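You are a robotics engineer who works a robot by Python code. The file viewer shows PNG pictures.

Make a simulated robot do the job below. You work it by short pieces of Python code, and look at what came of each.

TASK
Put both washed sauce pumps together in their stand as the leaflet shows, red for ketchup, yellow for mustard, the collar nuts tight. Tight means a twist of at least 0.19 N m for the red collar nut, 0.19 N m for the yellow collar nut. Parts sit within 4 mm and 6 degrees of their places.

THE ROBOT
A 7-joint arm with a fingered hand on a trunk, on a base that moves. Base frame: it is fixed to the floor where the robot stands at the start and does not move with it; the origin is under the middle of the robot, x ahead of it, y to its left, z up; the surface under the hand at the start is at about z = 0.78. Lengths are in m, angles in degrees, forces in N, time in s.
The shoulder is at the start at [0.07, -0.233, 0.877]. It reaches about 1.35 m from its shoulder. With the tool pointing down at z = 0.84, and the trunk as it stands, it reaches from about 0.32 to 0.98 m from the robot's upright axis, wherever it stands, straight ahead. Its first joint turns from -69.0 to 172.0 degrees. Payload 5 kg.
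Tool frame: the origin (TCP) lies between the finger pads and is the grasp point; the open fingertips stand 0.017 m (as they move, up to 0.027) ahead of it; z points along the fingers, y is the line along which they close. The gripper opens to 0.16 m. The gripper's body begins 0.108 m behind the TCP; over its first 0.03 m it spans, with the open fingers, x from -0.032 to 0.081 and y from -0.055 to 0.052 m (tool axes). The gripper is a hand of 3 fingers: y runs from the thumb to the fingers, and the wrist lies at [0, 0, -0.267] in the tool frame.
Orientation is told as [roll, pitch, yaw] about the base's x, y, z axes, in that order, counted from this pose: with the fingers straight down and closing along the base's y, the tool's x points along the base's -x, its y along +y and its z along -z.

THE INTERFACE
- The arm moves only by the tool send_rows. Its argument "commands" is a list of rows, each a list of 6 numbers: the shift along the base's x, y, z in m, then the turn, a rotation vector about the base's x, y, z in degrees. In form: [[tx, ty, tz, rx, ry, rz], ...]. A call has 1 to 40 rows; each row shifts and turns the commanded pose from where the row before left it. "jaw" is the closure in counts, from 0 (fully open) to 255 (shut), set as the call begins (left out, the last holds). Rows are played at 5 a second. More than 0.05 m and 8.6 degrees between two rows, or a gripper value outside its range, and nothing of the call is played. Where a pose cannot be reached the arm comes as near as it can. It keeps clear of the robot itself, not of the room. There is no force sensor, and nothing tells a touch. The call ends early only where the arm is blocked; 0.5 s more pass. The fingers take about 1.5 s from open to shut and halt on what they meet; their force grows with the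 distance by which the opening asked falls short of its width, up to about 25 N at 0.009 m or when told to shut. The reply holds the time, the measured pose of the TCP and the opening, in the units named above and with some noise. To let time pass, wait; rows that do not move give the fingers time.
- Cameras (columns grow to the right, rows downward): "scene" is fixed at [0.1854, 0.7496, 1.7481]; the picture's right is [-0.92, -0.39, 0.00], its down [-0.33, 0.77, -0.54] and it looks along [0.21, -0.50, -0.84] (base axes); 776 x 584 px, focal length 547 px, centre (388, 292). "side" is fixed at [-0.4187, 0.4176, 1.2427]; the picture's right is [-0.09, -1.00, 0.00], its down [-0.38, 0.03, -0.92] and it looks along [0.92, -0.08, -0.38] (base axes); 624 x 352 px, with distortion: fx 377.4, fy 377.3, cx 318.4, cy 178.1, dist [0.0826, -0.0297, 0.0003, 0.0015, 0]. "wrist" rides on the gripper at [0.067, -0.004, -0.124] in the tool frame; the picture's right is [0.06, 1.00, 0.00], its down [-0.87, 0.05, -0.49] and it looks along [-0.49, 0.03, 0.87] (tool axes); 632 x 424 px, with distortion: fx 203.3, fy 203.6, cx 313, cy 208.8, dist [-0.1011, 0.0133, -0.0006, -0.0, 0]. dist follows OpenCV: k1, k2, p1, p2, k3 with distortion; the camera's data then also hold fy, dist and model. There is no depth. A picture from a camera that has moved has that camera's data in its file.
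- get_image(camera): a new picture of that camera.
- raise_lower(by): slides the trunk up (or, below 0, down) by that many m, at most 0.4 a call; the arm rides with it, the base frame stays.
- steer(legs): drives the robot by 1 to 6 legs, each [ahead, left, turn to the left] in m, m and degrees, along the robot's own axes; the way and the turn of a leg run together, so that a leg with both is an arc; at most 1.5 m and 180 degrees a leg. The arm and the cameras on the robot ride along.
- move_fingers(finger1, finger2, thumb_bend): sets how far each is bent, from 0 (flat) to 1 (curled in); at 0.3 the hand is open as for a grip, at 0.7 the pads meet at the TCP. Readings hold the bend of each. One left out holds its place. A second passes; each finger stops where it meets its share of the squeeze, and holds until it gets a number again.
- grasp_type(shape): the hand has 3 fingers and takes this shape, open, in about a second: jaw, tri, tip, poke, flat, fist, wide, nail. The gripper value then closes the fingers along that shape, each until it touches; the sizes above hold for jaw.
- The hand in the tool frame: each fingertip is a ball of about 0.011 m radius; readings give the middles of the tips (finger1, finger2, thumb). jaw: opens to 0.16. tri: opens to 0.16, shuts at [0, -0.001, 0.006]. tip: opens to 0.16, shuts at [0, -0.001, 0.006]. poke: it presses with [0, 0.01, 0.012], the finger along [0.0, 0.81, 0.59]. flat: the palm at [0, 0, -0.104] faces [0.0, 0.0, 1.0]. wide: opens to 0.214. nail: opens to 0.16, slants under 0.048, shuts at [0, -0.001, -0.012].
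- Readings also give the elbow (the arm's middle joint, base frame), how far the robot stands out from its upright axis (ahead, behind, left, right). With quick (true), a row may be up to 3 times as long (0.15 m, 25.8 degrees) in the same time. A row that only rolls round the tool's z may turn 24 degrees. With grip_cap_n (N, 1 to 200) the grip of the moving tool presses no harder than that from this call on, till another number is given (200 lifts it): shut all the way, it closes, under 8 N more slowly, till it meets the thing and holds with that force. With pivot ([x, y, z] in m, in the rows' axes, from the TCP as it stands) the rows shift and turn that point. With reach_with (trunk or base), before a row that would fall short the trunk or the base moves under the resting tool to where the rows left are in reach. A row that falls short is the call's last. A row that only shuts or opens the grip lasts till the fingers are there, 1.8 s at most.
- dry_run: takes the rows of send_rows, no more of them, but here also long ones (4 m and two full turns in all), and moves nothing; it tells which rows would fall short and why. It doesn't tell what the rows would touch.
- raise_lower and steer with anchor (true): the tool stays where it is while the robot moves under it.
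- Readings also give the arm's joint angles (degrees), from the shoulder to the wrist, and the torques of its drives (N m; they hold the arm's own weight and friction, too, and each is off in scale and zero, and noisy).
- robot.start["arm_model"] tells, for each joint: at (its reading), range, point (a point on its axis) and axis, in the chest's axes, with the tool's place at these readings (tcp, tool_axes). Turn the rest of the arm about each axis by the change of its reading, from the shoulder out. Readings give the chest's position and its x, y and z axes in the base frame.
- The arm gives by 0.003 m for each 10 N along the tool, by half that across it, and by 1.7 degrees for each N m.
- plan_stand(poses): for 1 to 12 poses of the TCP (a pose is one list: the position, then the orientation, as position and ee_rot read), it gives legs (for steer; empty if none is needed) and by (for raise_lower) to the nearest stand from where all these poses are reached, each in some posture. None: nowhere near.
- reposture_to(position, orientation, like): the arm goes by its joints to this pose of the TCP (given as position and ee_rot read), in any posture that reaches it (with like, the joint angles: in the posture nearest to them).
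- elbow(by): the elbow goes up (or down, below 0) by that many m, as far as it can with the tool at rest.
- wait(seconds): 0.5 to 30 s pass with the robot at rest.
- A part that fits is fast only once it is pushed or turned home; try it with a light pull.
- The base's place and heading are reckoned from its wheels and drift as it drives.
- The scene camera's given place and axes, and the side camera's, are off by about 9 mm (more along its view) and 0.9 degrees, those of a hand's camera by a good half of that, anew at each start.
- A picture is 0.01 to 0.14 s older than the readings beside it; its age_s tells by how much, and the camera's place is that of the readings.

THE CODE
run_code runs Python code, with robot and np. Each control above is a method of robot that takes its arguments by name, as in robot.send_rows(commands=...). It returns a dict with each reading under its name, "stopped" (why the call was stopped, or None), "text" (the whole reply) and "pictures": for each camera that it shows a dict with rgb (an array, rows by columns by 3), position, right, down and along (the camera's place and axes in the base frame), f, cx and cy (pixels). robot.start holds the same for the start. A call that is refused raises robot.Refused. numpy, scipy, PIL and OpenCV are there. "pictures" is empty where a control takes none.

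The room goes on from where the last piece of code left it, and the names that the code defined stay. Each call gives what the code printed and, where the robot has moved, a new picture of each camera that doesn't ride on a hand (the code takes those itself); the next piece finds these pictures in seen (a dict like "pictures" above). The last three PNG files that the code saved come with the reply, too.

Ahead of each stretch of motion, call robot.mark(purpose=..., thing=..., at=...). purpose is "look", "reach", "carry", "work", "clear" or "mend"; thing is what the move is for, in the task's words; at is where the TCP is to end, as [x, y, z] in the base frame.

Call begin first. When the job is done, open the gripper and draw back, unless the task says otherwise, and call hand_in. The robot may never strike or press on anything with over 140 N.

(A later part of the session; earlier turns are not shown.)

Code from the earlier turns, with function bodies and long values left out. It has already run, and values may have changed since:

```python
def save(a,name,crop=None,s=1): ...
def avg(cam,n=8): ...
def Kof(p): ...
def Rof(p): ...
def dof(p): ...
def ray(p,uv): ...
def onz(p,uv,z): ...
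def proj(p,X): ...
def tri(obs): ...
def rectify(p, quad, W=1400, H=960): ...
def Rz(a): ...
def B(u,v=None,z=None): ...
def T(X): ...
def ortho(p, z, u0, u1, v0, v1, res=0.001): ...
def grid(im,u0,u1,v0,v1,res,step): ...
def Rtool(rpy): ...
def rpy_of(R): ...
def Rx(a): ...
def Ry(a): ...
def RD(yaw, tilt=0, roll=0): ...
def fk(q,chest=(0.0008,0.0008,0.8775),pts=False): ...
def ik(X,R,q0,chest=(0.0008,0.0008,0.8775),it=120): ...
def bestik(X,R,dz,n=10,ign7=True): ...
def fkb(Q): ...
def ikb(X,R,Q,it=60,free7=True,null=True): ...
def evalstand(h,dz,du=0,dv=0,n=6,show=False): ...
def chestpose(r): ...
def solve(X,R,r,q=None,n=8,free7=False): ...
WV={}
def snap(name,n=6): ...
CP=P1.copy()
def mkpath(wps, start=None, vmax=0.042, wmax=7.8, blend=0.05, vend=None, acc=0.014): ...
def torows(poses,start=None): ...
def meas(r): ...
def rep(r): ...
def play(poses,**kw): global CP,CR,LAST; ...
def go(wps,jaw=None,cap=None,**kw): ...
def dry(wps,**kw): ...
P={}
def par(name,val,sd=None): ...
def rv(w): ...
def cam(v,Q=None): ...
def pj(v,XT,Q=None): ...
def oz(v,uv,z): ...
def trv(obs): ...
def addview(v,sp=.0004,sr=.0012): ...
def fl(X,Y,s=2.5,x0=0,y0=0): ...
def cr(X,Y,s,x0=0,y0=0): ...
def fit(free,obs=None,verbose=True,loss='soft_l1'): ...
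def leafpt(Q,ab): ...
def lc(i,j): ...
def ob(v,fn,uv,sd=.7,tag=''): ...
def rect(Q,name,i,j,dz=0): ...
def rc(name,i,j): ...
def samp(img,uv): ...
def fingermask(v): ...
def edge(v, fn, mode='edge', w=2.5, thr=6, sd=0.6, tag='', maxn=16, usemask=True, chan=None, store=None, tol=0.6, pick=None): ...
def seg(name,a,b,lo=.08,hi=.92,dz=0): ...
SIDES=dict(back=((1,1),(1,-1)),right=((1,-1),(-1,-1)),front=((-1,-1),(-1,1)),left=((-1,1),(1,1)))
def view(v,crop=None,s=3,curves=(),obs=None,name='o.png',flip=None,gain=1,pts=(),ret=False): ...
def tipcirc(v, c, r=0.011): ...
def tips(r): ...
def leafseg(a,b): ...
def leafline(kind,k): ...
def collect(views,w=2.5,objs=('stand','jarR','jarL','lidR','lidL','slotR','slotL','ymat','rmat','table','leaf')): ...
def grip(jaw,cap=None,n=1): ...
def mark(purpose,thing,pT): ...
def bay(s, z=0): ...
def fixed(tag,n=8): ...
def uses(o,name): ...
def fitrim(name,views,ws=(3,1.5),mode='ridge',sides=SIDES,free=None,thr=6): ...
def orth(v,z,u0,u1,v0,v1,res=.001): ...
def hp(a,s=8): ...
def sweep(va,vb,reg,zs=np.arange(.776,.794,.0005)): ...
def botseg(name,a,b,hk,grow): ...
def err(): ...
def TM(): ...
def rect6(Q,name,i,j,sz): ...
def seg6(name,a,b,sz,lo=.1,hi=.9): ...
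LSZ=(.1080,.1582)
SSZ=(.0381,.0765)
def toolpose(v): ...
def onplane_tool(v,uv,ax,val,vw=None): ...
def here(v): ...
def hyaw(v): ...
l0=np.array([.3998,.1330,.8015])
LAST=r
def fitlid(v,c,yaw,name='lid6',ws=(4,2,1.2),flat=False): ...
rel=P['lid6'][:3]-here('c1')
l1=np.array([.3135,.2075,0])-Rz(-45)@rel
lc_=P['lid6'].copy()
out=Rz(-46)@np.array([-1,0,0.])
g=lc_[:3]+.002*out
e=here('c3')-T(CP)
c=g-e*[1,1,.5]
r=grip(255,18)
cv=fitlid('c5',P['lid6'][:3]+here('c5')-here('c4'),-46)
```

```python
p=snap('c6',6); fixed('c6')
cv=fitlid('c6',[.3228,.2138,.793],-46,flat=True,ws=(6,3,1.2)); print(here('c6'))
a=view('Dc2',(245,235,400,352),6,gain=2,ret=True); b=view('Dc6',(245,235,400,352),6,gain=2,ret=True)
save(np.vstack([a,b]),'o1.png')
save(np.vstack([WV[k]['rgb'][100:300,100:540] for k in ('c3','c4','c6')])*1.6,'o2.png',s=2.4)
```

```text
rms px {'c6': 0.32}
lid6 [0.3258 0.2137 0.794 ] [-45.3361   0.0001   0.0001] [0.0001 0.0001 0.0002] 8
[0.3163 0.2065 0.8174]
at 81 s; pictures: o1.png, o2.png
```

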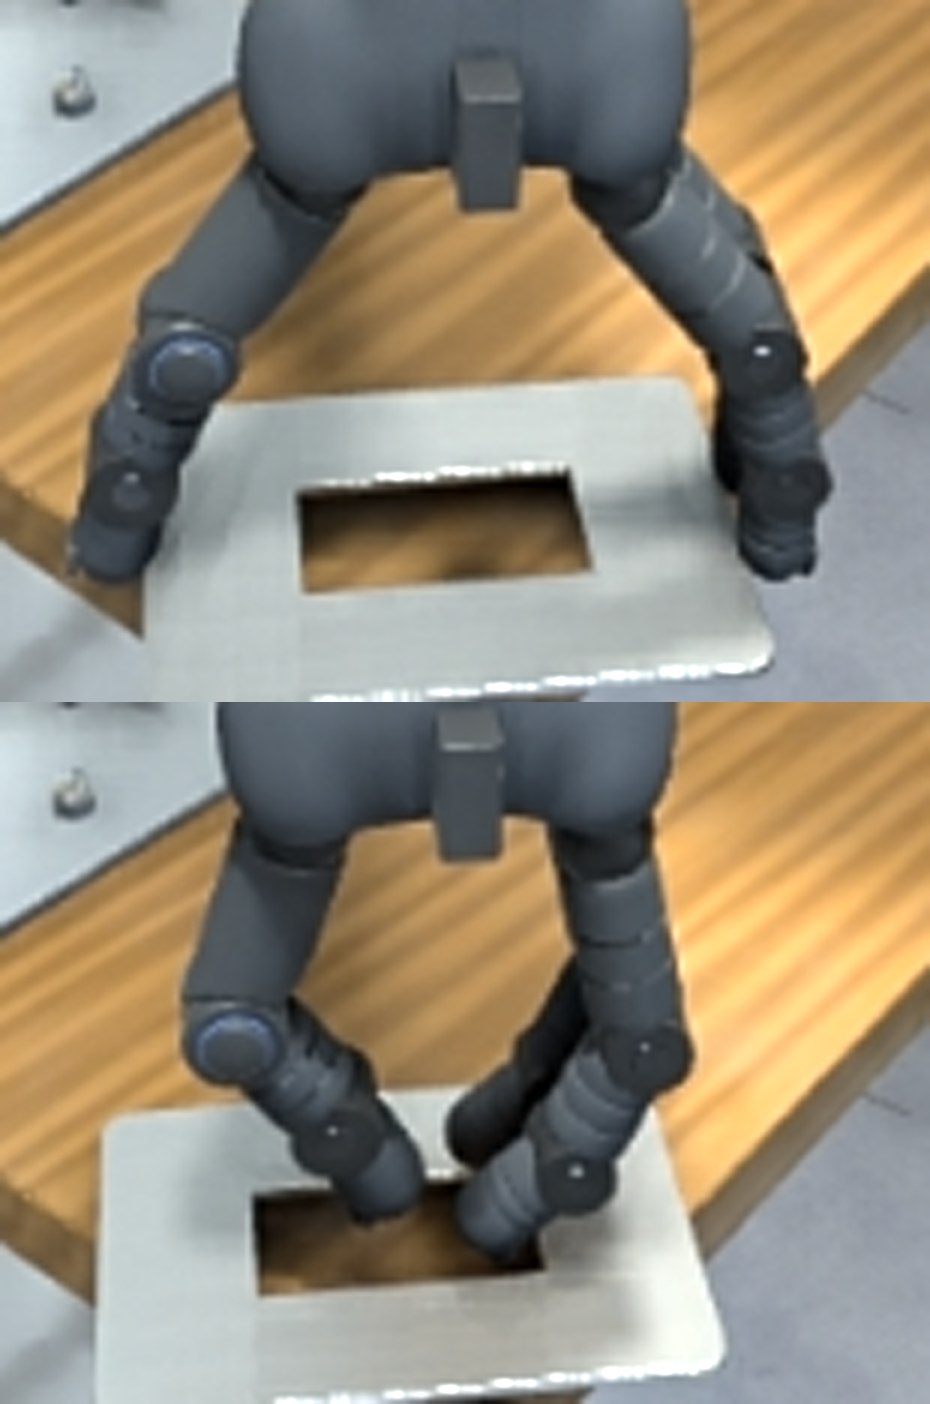

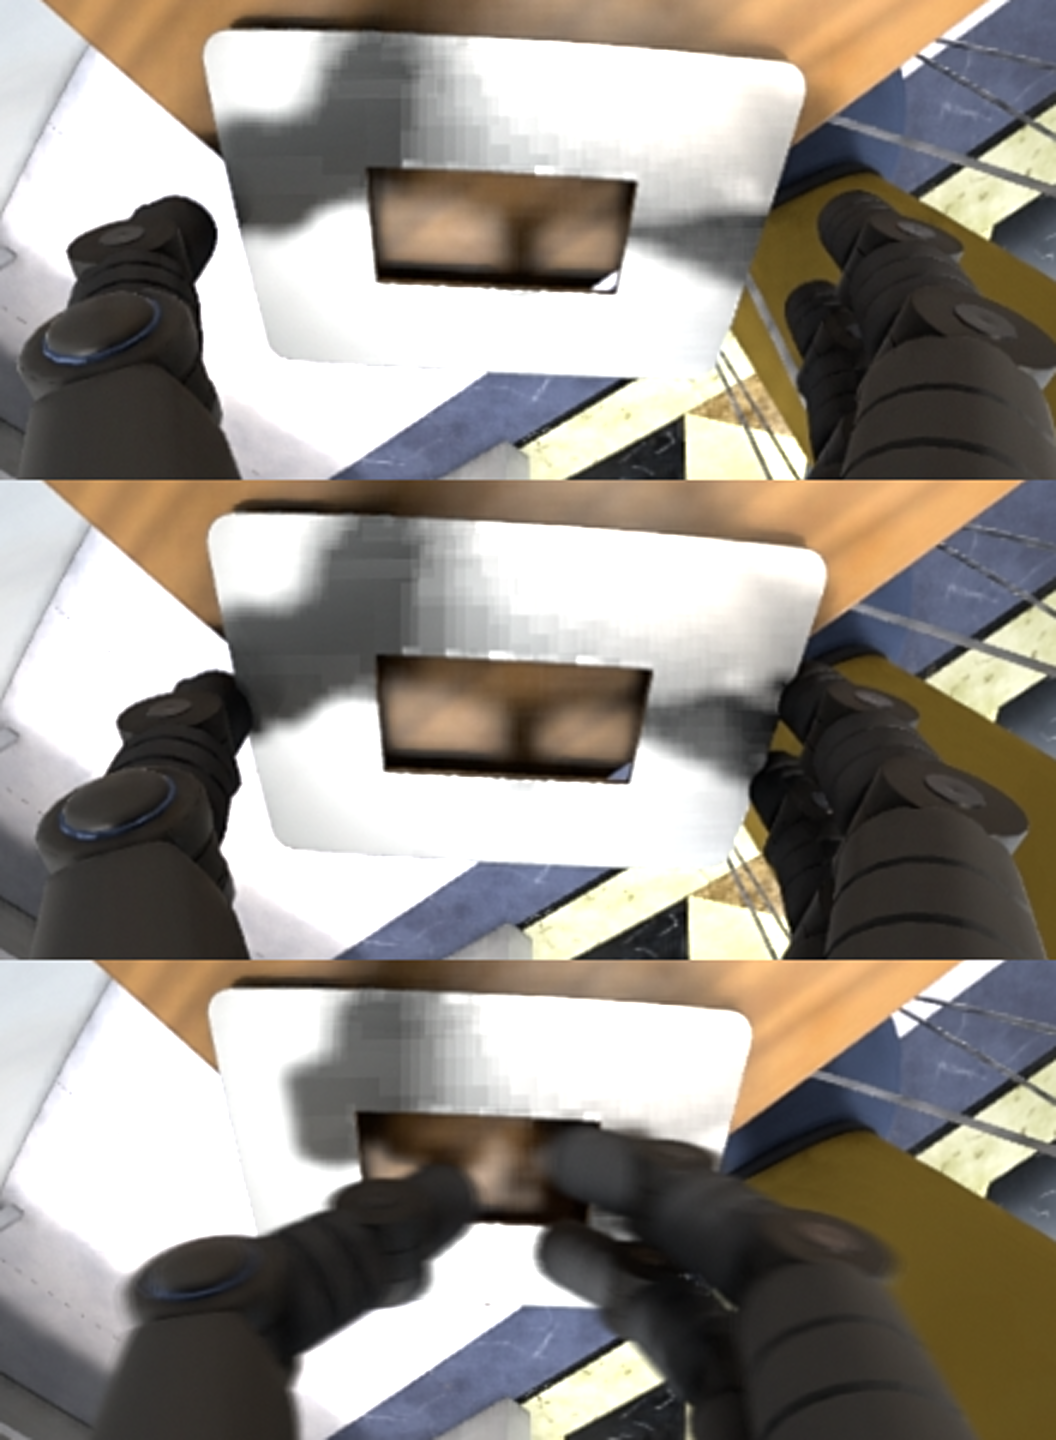

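```python
lc_=P['lid6'].copy(); ly=np.degrees(lc_[3]); out=Rz(ly)@np.array([-1,0,0.]); topair=Rz(ly)@np.array([0,-1,0.])
g=lc_[:3]+.004*out+.007*topair; g[2]=lc_[2]-.0095
c=T(CP)+g-here('c6')
mark('mend','left lid',g)
go([(B([c[0],c[1],.828]),RD(180+ly))],jaw=150,cap=200)
def fingers(**k):
    global LAST
    r=robot.move_fingers(**k); LAST=r; rep(r); print('   tips',r['fingertips']); return r
fingers(finger1=.27,finger2=.27,thumb_bend=.04)
p=snap('c7',6); fixed('c7'); cv=fitlid('c7',lc_[:3],ly,flat=True); print(here('c7'),g)
view('c7',s=2.2,curves=cv,name='o1.png',gain=1.4)
```

```text
t 82.0 T [0.3191 0.2116 0.8282] err mm [ 1.4 -0.8  0.2] rot err [-0.1  0.2 -0.1] w 0.0662 bend [0.54, 0.54, 0.53] stop None
   q [102.7, -16.1, -110.7, 121.0, -63.2, -1.4, -11.1] tq [26.87, 10.18, 23.09, 0.26, -0.12, 0.31, 0.27]
t 83.4 T [0.3189 0.2115 0.8281] err mm [ 1.2 -0.9  0.1] rot err [-0.1  0.2 -0.1] w 0.1549 bend [0.35, 0.36, 0.36] stop None
   q [102.7, -16.1, -110.7, 121.0, -63.2, -1.4, -11.0] tq [27.27, 9.6, 22.95, -0.01, -0.03, 0.33, 0.24]
   tips [[0.015, 0.0813, 0.0075], [-0.0146, 0.0792, 0.0074], [-0.0007, -0.0876, 0.0034]]
rms px {'c7': 0.22}
lid6 [0.3261 0.2136 0.793 ] [-45.3844   0.0001   0.0001] [0.0001 0.0001 0.0002] 8
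[0.3178 0.2113 0.827 ] [0.318  0.2116 0.7845]
at 83 s; pictures: scene, side, o1.png
```

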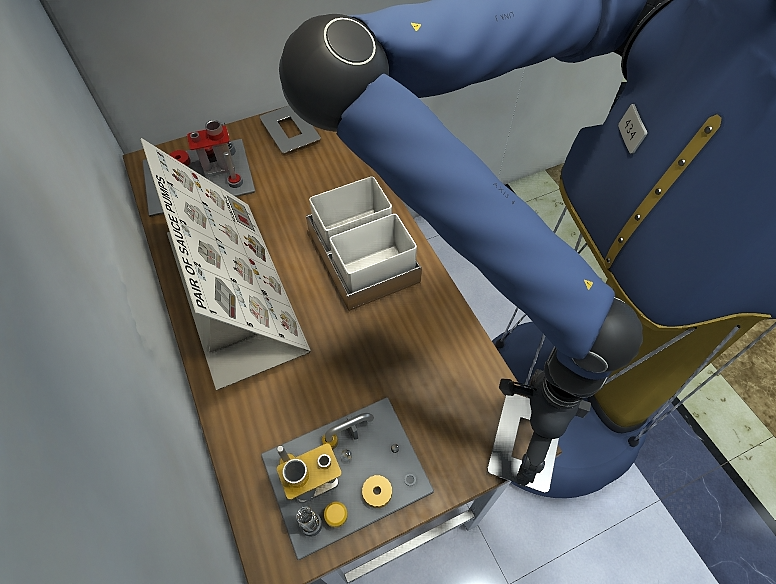

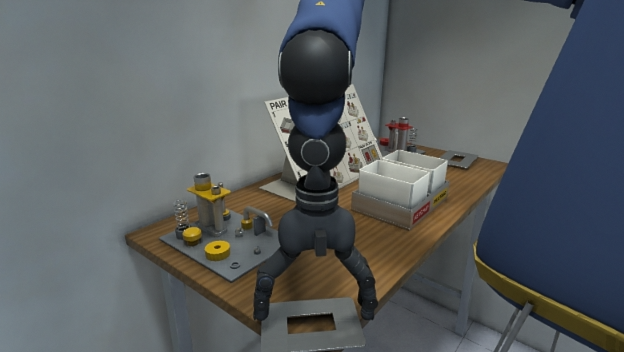

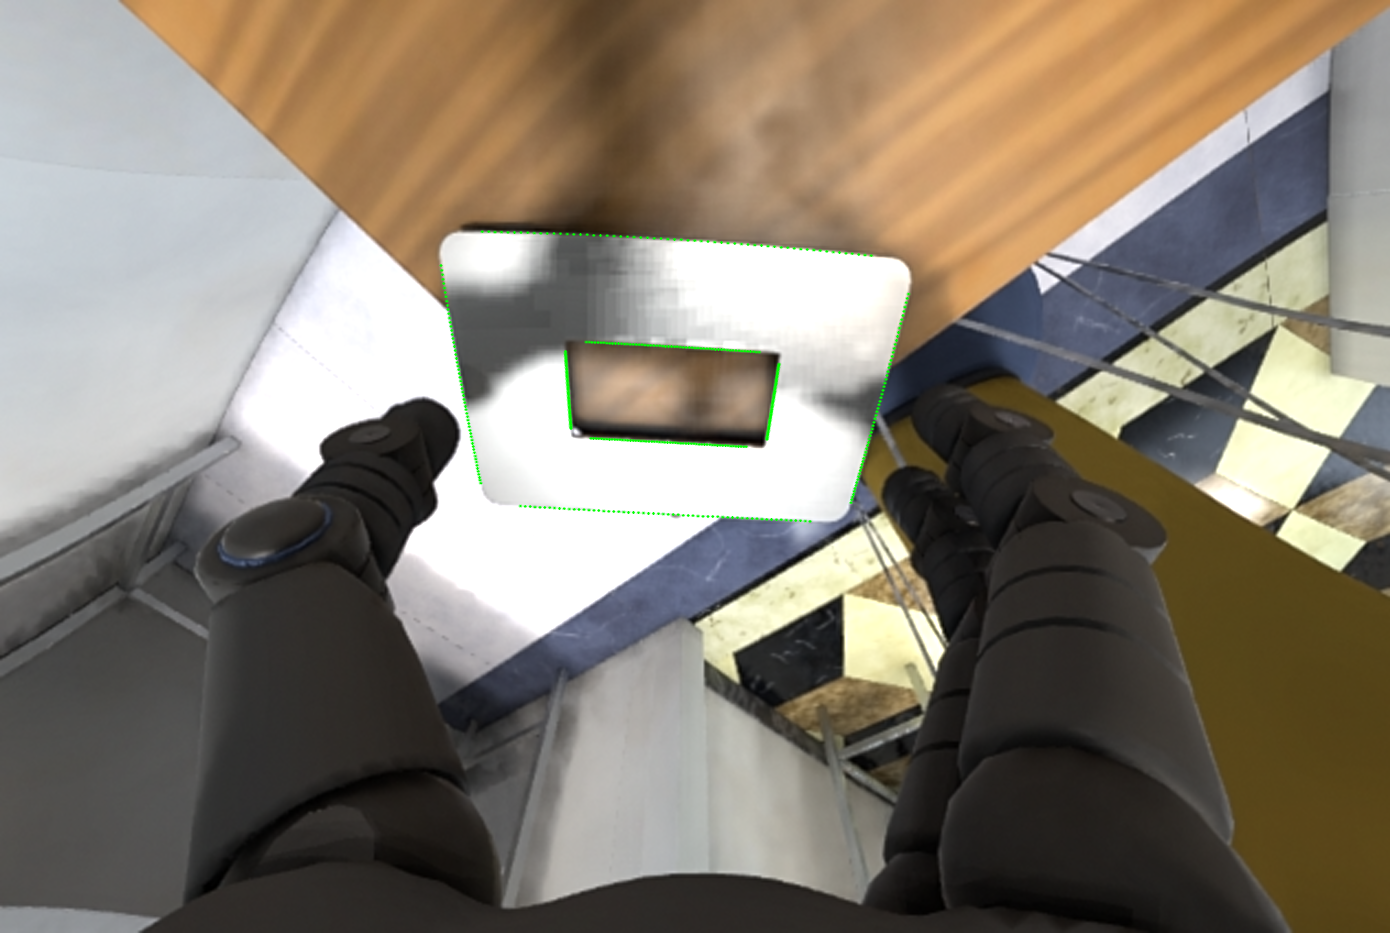

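```python
r=robot.wait(seconds=1.0); LAST=r; rep(r); print(r['fingertips'])
p=snap('c8',6); fixed('c8')
a=view('Dc7',(235,225,400,352),6,gain=2,ret=True); b=view('Dc8',(235,225,400,352),6,[tipcirc('Dc8',c) for c in tips(LAST)],gain=2,ret=True)
save(np.vstack([a,b]),'o1.png')
```

```text
t 84.4 T [0.3189 0.2115 0.8281] err mm [ 1.2 -0.9  0.1] rot err [-0.1  0.2 -0.1] w 0.1877 bend [0.27, 0.27, 0.03] stop None
   q [102.7, -16.1, -110.7, 121.1, -63.2, -1.4, -11.0] tq [26.55, 9.49, 22.65, 0.19, 0.0, 0.31, 0.21]
[[0.0151, 0.0951, 0.0055], [-0.0153, 0.0939, 0.0052], [0.0002, -0.1081, -0.0052]]
at 84 s; pictures: scene, side, o1.png
```

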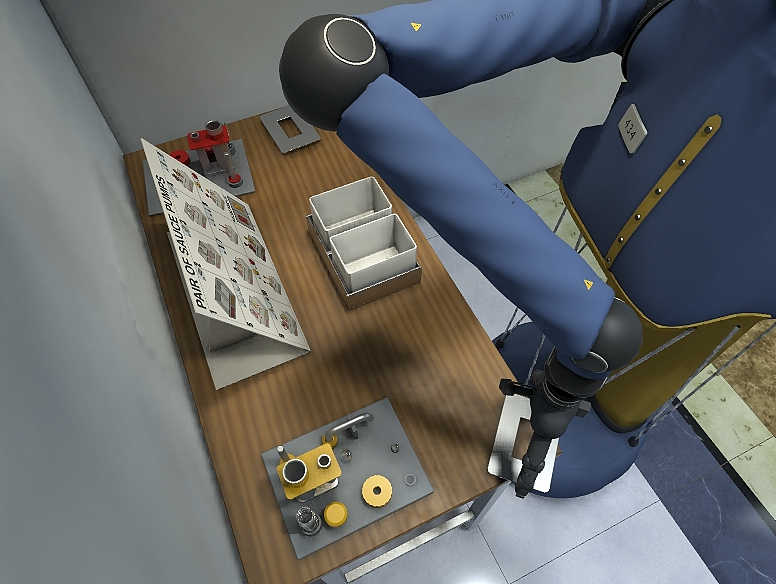

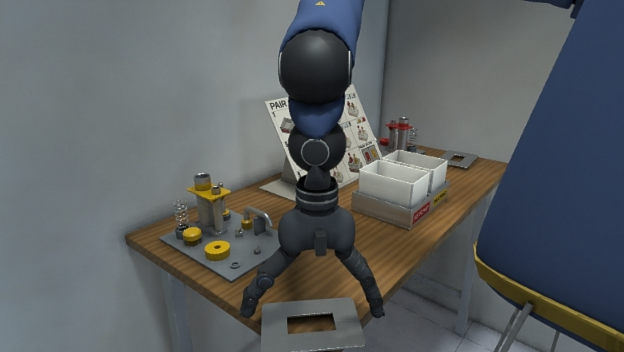

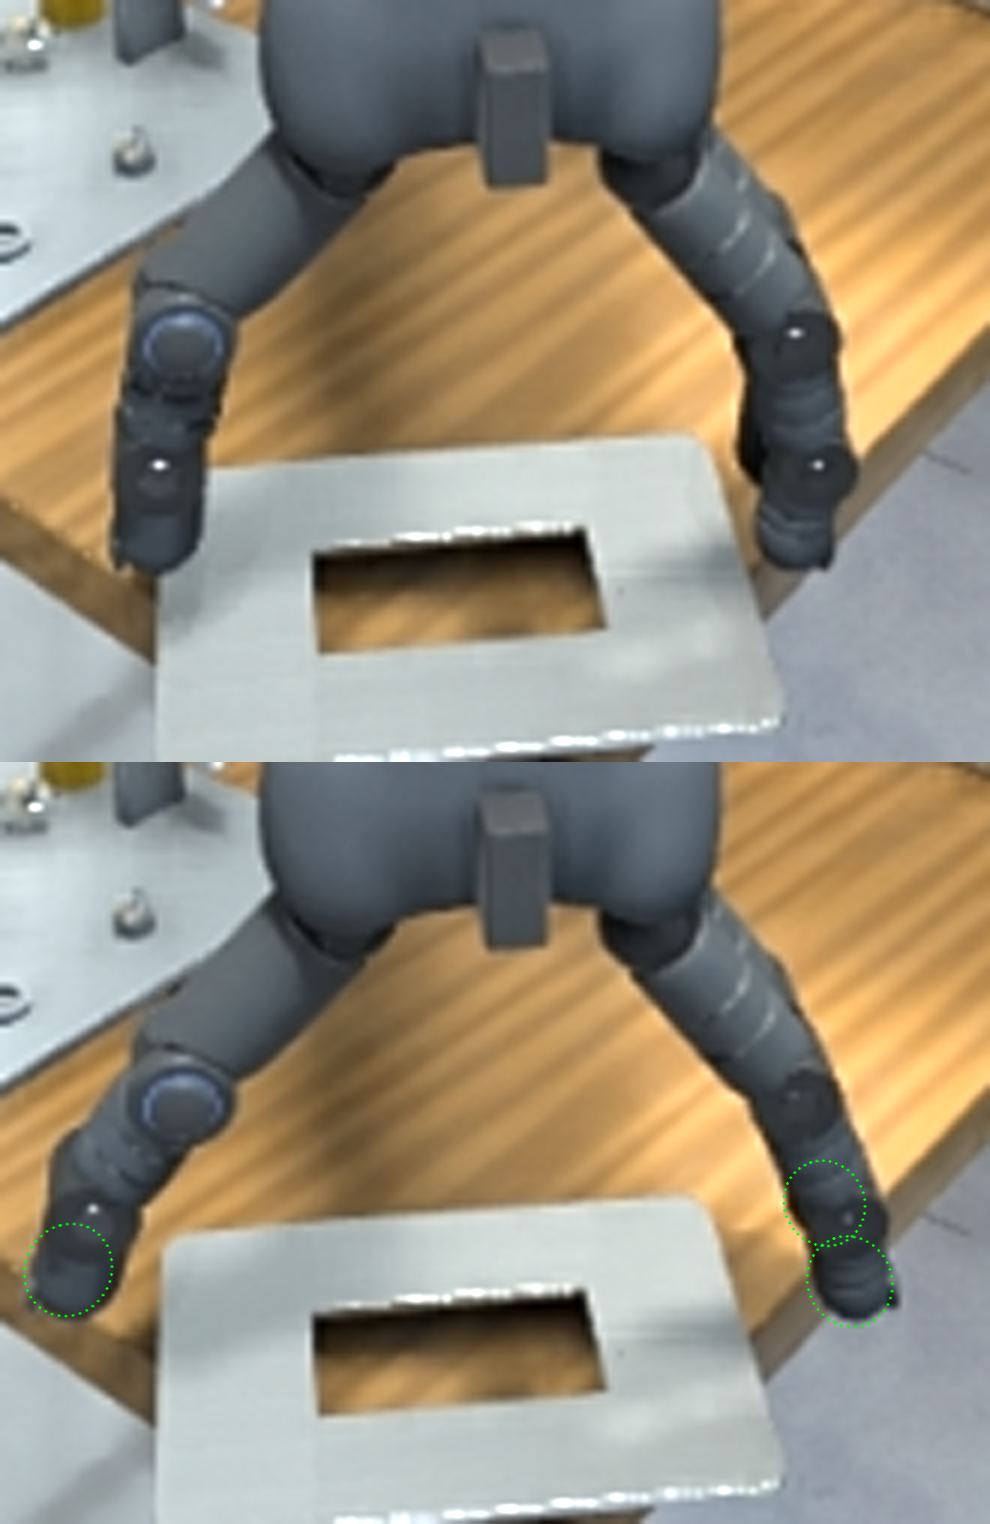

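```python
c=T(CP)+np.array([g[0],g[1],.7835])-here('c7')
go([(B(c+[0,0,.025]),None,.012),(B(c),None,.007)],blend=0)
p=snap('c9',4); print(here('c9'))
fingers(thumb_bend=.55)
r=robot.wait(seconds=1.5); LAST=r; rep(r); print(r['fingertips'])
p=snap('d0',6); fixed('d0'); cv=fitlid('d0',lc_[:3]+.012*topair,ly,ws=(6,3,1.2)); print('rel',Rz(-ly)@(P['lid6'][:3]-here('d0')))
view('d0',(100,70,540,320),3,curves=cv,name='o1.png',gain=1.6); view('Dd0',(235,235,400,352),7,gain=2,name='o2.png')
```

```text
t 86.0 T [0.3185 0.2114 0.785 ] err mm [ 0.5 -1.3  0.5] rot err [-0.1  0.2 -0.1] w 0.1929 bend [0.27, 0.27, 0.04] stop None
   q [97.1, -16.0, -112.4, 119.1, -65.4, -5.4, -13.0] tq [27.33, 4.98, 22.9, 2.2, -0.12, 0.29, 0.25]
[0.3181 0.2116 0.7853]
t 87.3 T [0.3183 0.2112 0.7853] err mm [ 0.4 -1.4  0.8] rot err [ 0.1 -0.1 -0.1] w 0.169 bend [0.25, 0.25, 0.26] stop None
   q [97.1, -16.0, -112.4, 119.4, -65.3, -5.9, -12.8] tq [26.49, 5.93, 20.53, 3.3, -0.12, 0.82, 0.24]
   tips [[0.0146, 0.0967, 0.0036], [-0.0151, 0.0972, 0.0029], [-0.0004, -0.0861, 0.0079]]
t 88.8 T [0.3169 0.2116 0.7855] err mm [-1.  -1.1  1. ] rot err [-0.1  0.4 -0.1] w 0.1689 bend [0.25, 0.25, 0.26] stop None
   q [97.2, -16.0, -112.3, 119.2, -65.5, -5.3, -12.9] tq [26.54, 4.72, 20.65, 1.4, -0.06, 0.27, 0.23]
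[[0.014, 0.0959, 0.005], [-0.015, 0.0963, 0.0046], [0.0005, -0.0864, 0.0077]]
rms px {'d0': 0.26}
lid6 [0.3154 0.2035 0.7939] [-44.8532   0.1905   0.0145] [0.0001 0.0001 0.0001] 8
rel [ 0.0051 -0.0061  0.0079]
at 89 s; pictures: scene, side, o1.png, o2.png
```

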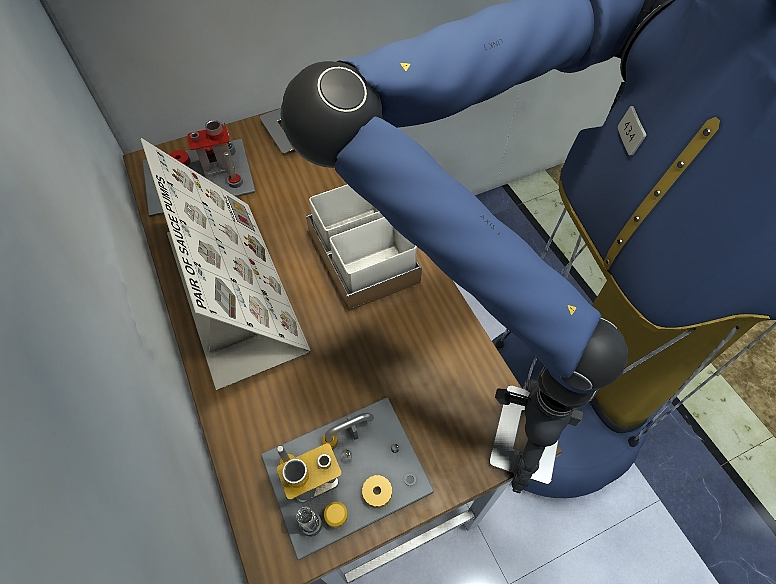

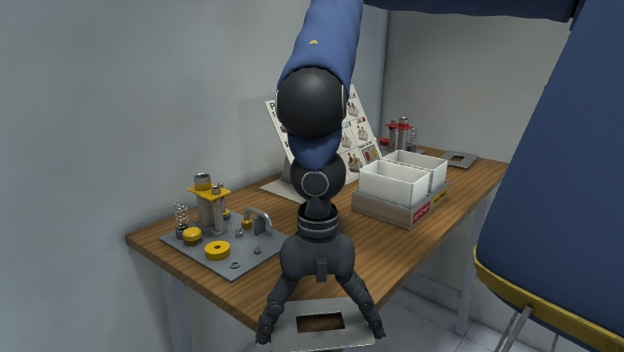

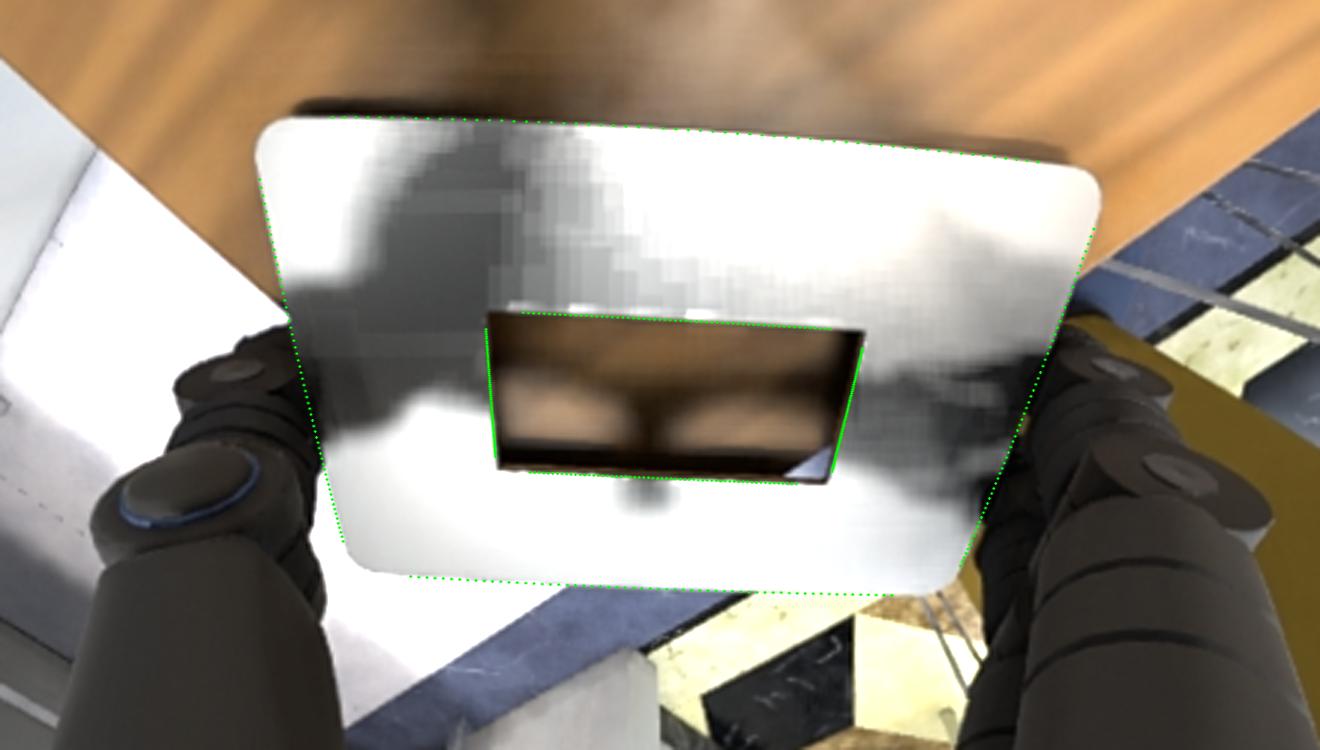

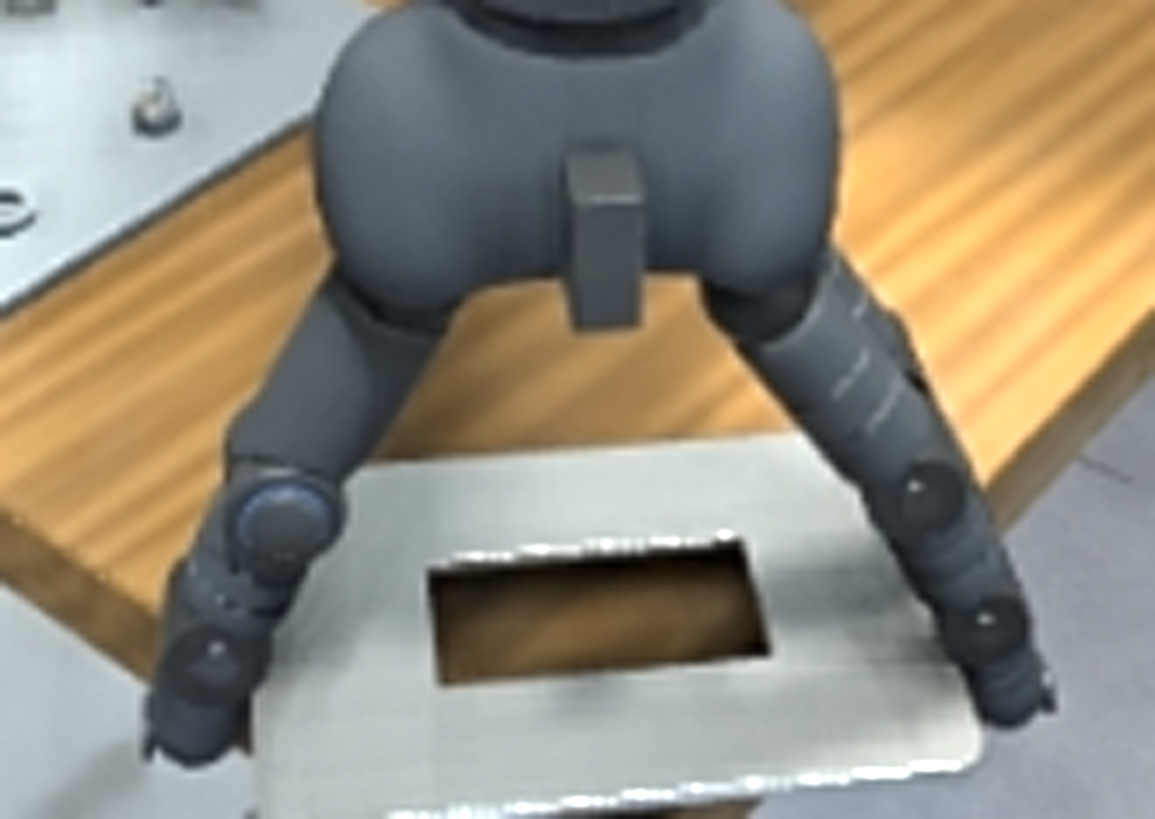

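```python
mark('carry','left lid',bay(1,.893))
go([(B(T(CP)+[0,0,.006]),None,.003)])
p=snap('d1',4); cv=fitlid('d1',P['lid6'][:3]+[0,0,.003],-44.85,ws=(5,2.5,1.2)); print('rel',Rz(-ly)@(P['lid6'][:3]-here('d1')),LAST['fingertips'])
fixed('d1')
view('d1',(100,70,540,320),3,curves=cv,name='o1.png',gain=1.6); view('Dd1',(235,235,400,352),7,gain=2,name='o2.png')
```

```text
t 89.7 T [0.3169 0.2108 0.7914] err mm [-1.  -1.9  0.9] rot err [-0.1  0.4 -0.1] w 0.1666 bend [0.25, 0.26, 0.26] stop None
   q [97.5, -16.0, -111.9, 119.4, -65.7, -5.0, -12.6] tq [27.5, 5.19, 24.22, 1.06, -0.15, 0.25, 0.15]
rms px {'d1': 0.25}
lid6 [0.3133 0.2038 0.7956] [-45.3149   1.8094   0.2933] [0.0001 0.0001 0.0001] 8
rel [ 0.0051 -0.0082  0.0051] [[0.0145, 0.0982, 0.0043], [-0.0155, 0.0964, 0.0039], [-0.0008, -0.0844, 0.0095]]
at 90 s; pictures: scene, side, o1.png, o2.png
```

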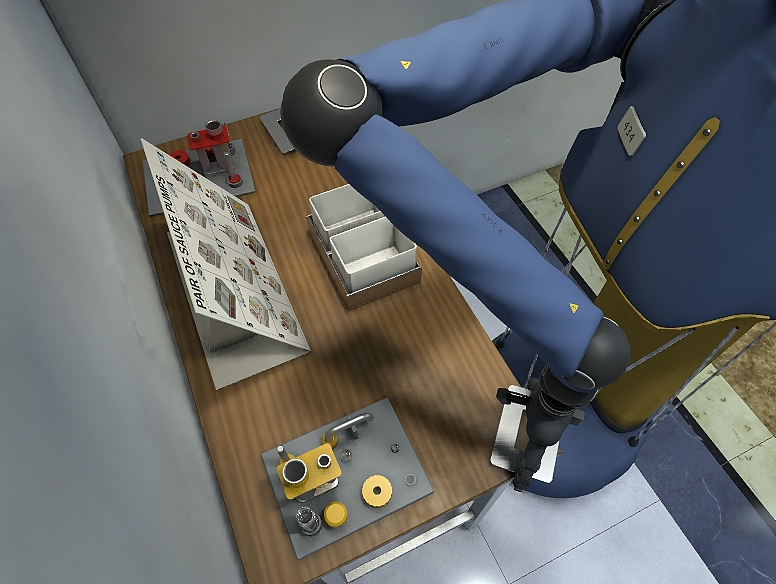

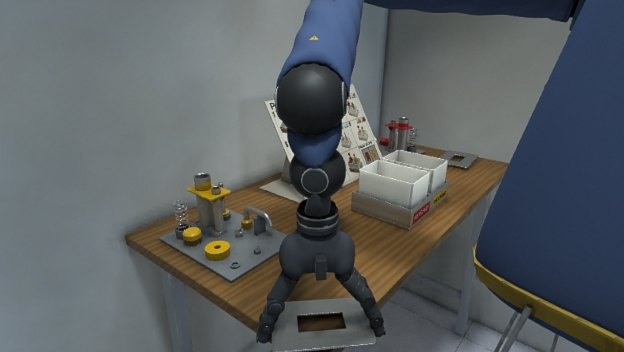

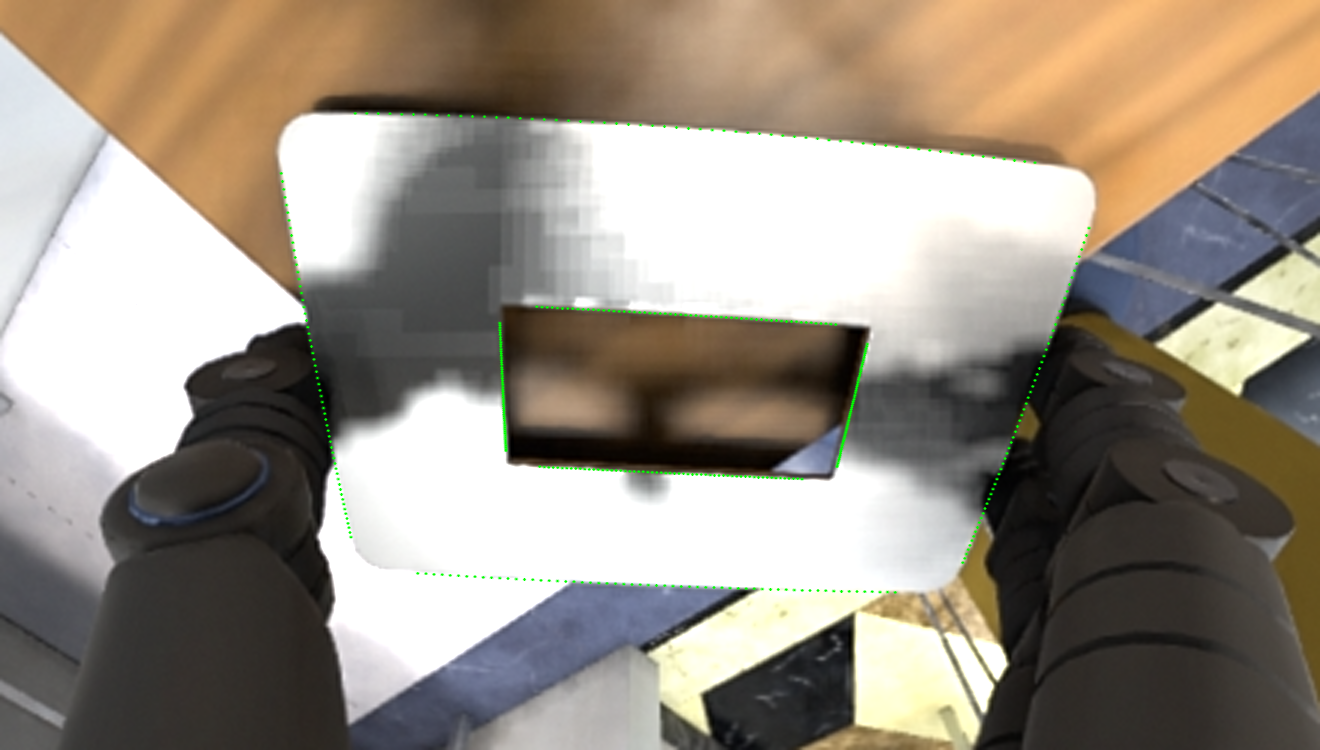

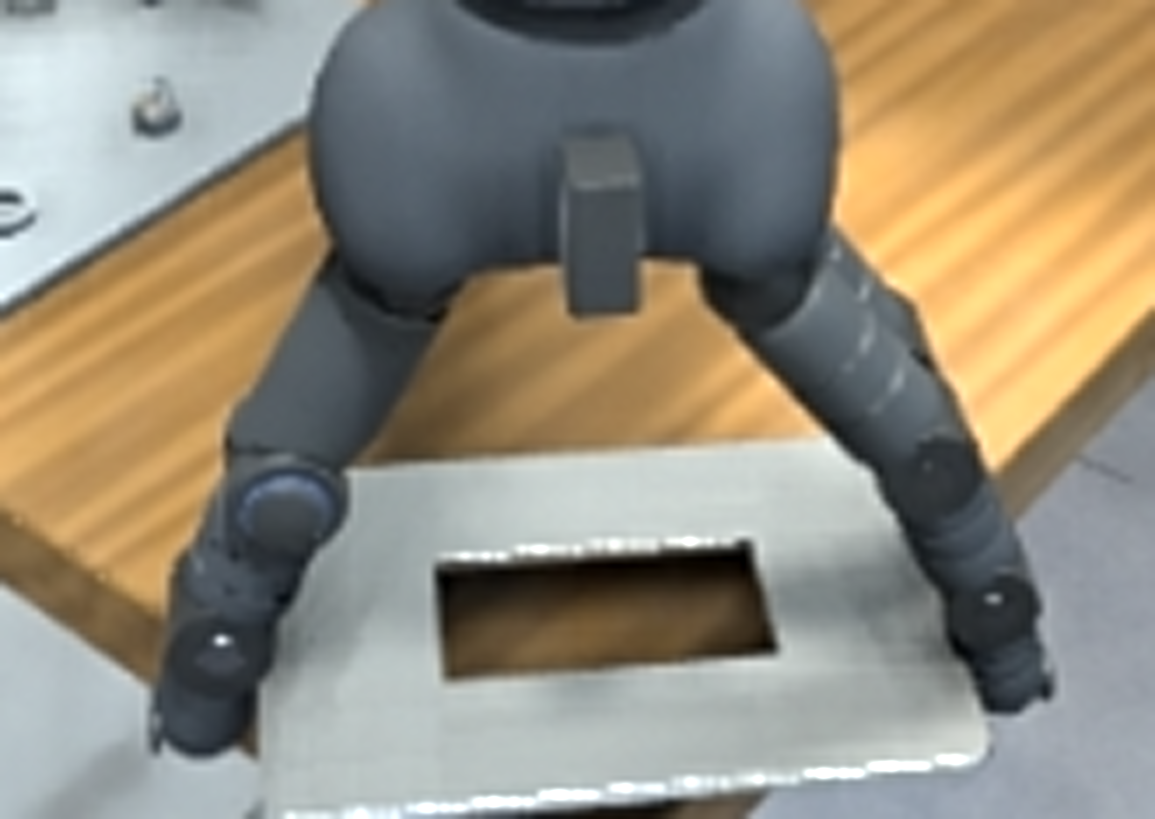

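```python
def lidrel(v,prev,yaw):
    cv=fitlid(v,here(v)+Rz(yaw)@prev,yaw,ws=(5,2.5,1.2)); r_=Rz(-yaw)@(P['lid6'][:3]-here(v)); print('rel',r_,LAST['fingertips']); return r_,cv
rel=np.array([.0051,-.0082,.0051])
go([(B(T(CP)+[0,0,.006]),None,.003)])
p=snap('d2',4); rel,cv=lidrel('d2',rel,ly)
r=robot.wait(seconds=1.0); LAST=r; rep(r)
p=snap('d3',4); rel,cv=lidrel('d3',rel,ly); fixed('d3')
view('d3',(100,70,540,320),3,curves=cv,name='o1.png',gain=1.6); view('Dd3',(235,235,400,352),7,gain=2,name='o2.png')
```

```text
t 90.6 T [0.3173 0.2131 0.7963] err mm [-0.6  0.4 -0.2] rot err [-0.1  0.4 -0.1] w 0.1636 bend [0.28, 0.28, 0.29] stop None
   q [98.0, -15.8, -111.2, 119.8, -66.0, -4.5, -12.4] tq [27.03, 6.32, 24.01, 1.14, 0.09, 0.36, 0.24]
rms px {'d2': 0.39}
lid6 [0.3168 0.2028 0.7998] [-42.7688  -1.4025  -4.8256] [0.0001 0.0002 0.0002] 7
rel [ 0.0067 -0.0065  0.003 ] [[0.015, 0.093, 0.0057], [-0.0149, 0.0938, 0.0055], [-0.0003, -0.0854, 0.0081]]
t 91.6 T [0.3169 0.212  0.7977] err mm [-1.  -0.7  1.2] rot err [-0.1  0.4 -0.1] w 0.1637 bend [0.26, 0.27, 0.3] stop None
   q [98.0, -15.8, -111.2, 119.8, -66.0, -4.4, -12.4] tq [26.96, 5.66, 23.01, 1.02, -0.24, 0.36, 0.2]
rms px {'d3': 0.23}
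lid6 [0.3123 0.203  0.7932] [-45.467    0.1378  -0.1218] [0.0001 0.0001 0.0001] 8
rel [ 0.004  -0.0085 -0.0041] [[0.0153, 0.0962, 0.0038], [-0.0148, 0.0953, 0.0051], [-0.0007, -0.0821, 0.0094]]
at 92 s; pictures: scene, side, o1.png, o2.png
```

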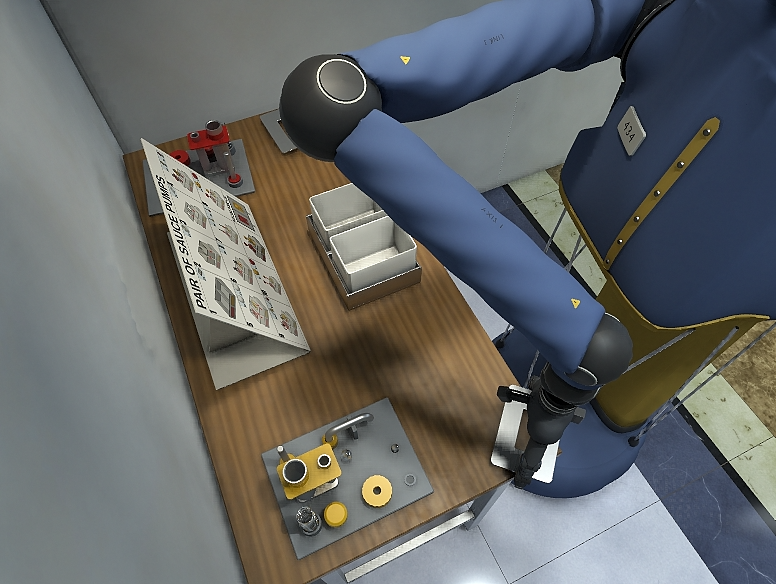

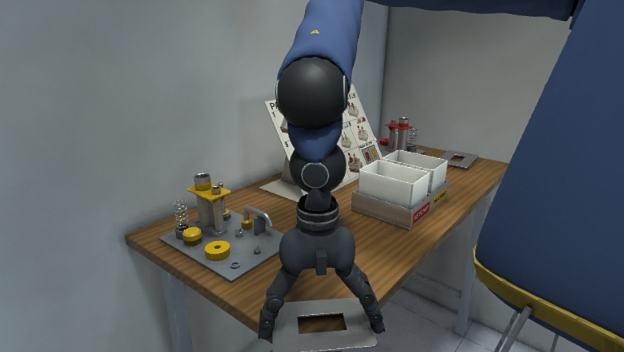

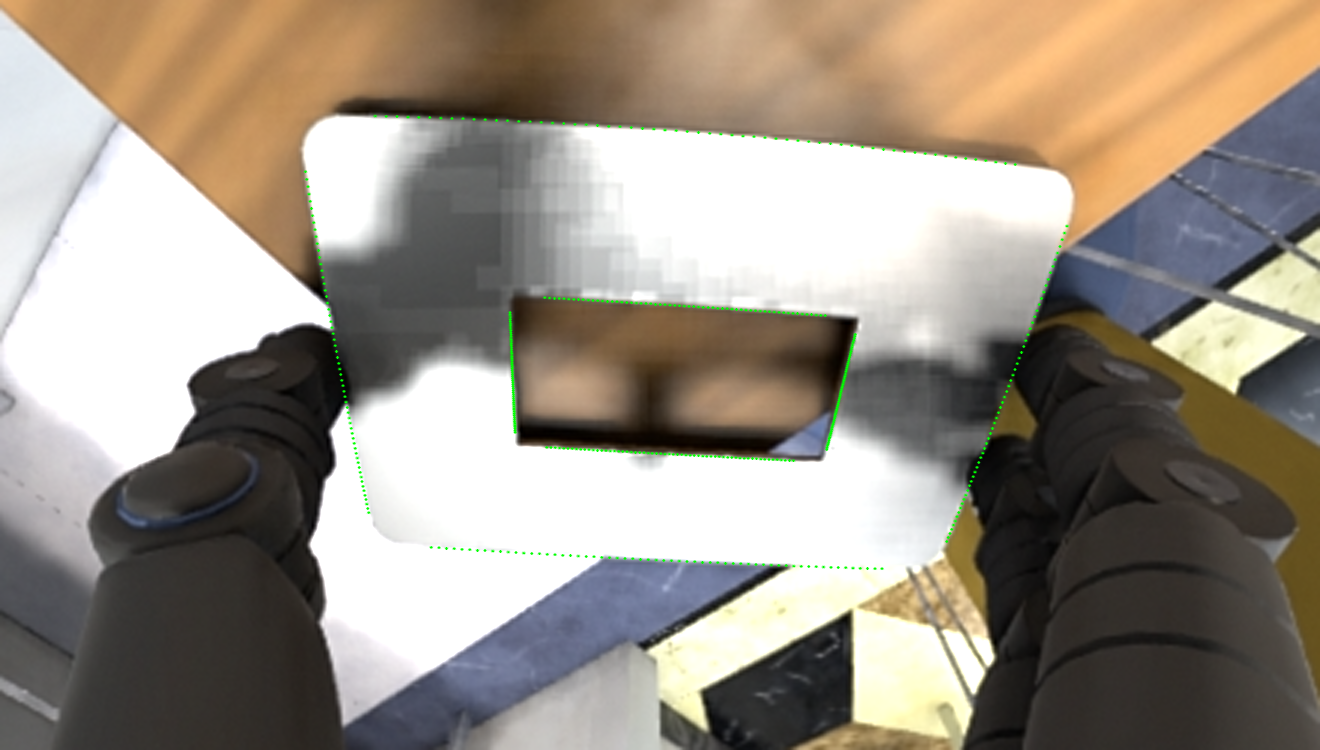

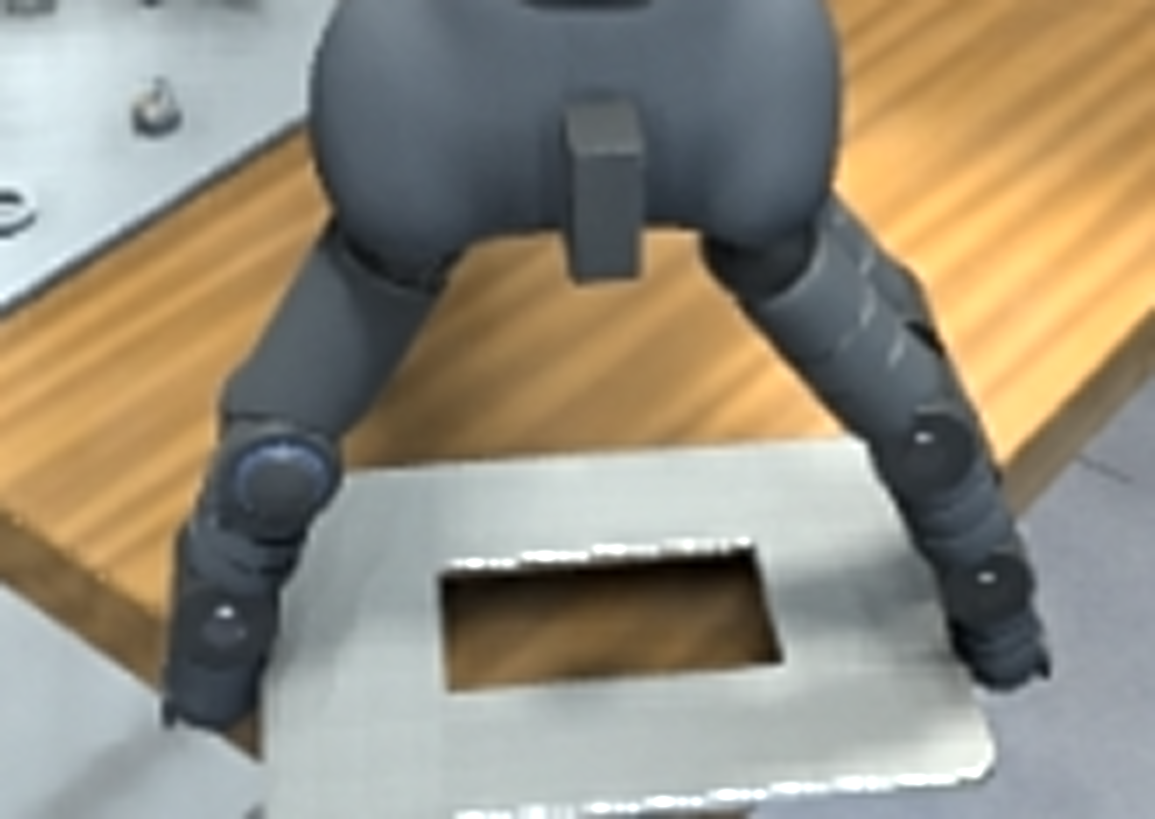

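```python
def Jac(r):
    c,Rc=chestpose(r); x,R,Pp,A=fkb(np.array([r['joint angles']])); x=x[0]; A=A[0]@Rc.T; d=(x-Pp[0])@Rc.T
    return np.r_[np.cross(A,d).T,A.T]
print('Fz lever',Jac(LAST)[2].round(2))
lc_=P['lid6'].copy(); ly=np.degrees(lc_[3])
mark('mend','left lid',[lc_[0],lc_[1],.7845])
grip(44,200)
p=snap('d4',3); cv=fitlid('d4',lc_[:3],ly,flat=True); lc_=P['lid6'].copy(); ly=np.degrees(lc_[3])
c=T(CP)+lc_[:3]+[0,0,-.0085]-here('d4')
go([(B([c[0],c[1],c[2]+.009]),RD(180+ly),.006),(B(c),None,.006)],blend=0)
p=snap('d5',3); rel,cv=lidrel('d5',np.array([0,0,.0085]),ly)
r=grip(255,200); r=robot.wait(seconds=.8); LAST=r; rep(r)
p=snap('d6',3); rel,cv=lidrel('d6',rel,ly); fixed('d6')
go([(B(T(CP)+[0,0,-.003]),None,.002)])
p=snap('d7',3); rel,cv=lidrel('d7',rel,ly); fixed('d7')
save(np.vstack([WV[k]['rgb'][100:300,100:540] for k in ('d5','d6','d7')])*1.6,'o2.png',s=2.4)
view('Dd6',(235,235,400,352),7,gain=2,name='o1.png')
```

```text
Fz lever [ 0.27  0.07  0.38  0.02 -0.    0.   -0.  ]
t 92.9 T [0.3169 0.2119 0.7976] err mm [-1.  -0.8  1.1] rot err [-0.1  0.4 -0.1] w 0.1764 bend [0.24, 0.24, 0.21] stop None
   q [98.0, -15.8, -111.2, 119.8, -66.0, -4.5, -12.4] tq [27.44, 6.19, 22.94, 1.23, -0.13, 0.31, 0.19]
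   tips [[0.0142, 0.0998, 0.0005], [-0.0141, 0.0988, 0.0012], [0.0002, -0.0997, 0.0]]
rms px {'d4': 0.25}
lid6 [0.3123 0.2029 0.7932] [-45.4844   0.0001  -0.0001] [0.0001 0.0001 0.0001] 8
t 94.1 T [0.3149 0.2023 0.7844] err mm [ 0.2 -1.7  0.4] rot err [-0.1  0.4  0.1] w 0.1765 bend [0.24, 0.24, 0.21] stop None
   q [97.0, -15.3, -112.6, 120.2, -65.5, -5.9, -12.7] tq [26.38, 4.66, 22.72, 2.25, -0.01, 0.28, 0.24]
rms px {'d5': 0.24}
lid6 [0.3135 0.2032 0.7942] [-45.4473   0.0148   0.1432] [0.0001 0.0001 0.0001] 8
rel [-0.0014 -0.001   0.0095] [[0.0142, 0.0998, 0.0005], [-0.0141, 0.0988, 0.0012], [0.0, -0.1008, -0.0005]]
t 95.7 T [0.3143 0.2039 0.7841] err mm [-0.4 -0.1  0.1] rot err [0.  0.  0.3] w 0.1551 bend [0.32, 0.32, 0.31] stop None
   q [97.0, -15.3, -112.5, 120.3, -65.5, -6.1, -12.8] tq [26.81, 6.62, 20.3, 3.88, -0.62, 0.9, 0.33]
   tips [[0.0149, 0.0861, 0.0064], [-0.0154, 0.0855, 0.0058], [-0.0001, -0.0916, 0.0046]]
t 96.5 T [0.3142 0.2039 0.7841] err mm [-0.4 -0.1  0.1] rot err [ 0.1 -0.1  0.3] w 0.1542 bend [0.32, 0.33, 0.31] stop None
   q [97.0, -15.3, -112.5, 120.3, -65.5, -6.2, -12.8] tq [26.81, 5.35, 19.92, 3.17, -0.82, 0.83, 0.31]
rms px {'d6': 0.24}
lid6 [0.3152 0.2049 0.794 ] [-45.3639   0.0166   0.2103] [0.0001 0.0001 0.0001] 8
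rel [-0.0009  0.0005  0.0089] [[0.0149, 0.0861, 0.0064], [-0.0149, 0.0854, 0.0066], [-0.0001, -0.0916, 0.0046]]
t 97.1 T [0.3149 0.2042 0.7843] err mm [0.2 0.2 3.3] rot err [ 0.1 -0.1  0.3] w 0.1539 bend [0.32, 0.33, 0.31] stop None
   q [96.9, -15.4, -112.6, 120.2, -65.5, -6.3, -12.9] tq [25.25, 4.19, 17.85, 2.03, 0.04, 0.53, 0.31]
rms px {'d7': 0.25}
lid6 [0.3153 0.2051 0.794 ] [-45.3488   0.1165   0.1257] [0.0001 0.0001 0.0001] 8
rel [-0.0008  0.0003  0.0095] [[0.0149, 0.0861, 0.0064], [-0.0145, 0.0856, 0.0063], [-0.0001, -0.0916, 0.0046]]
at 97 s; pictures: scene, side, o2.png, o1.png
```

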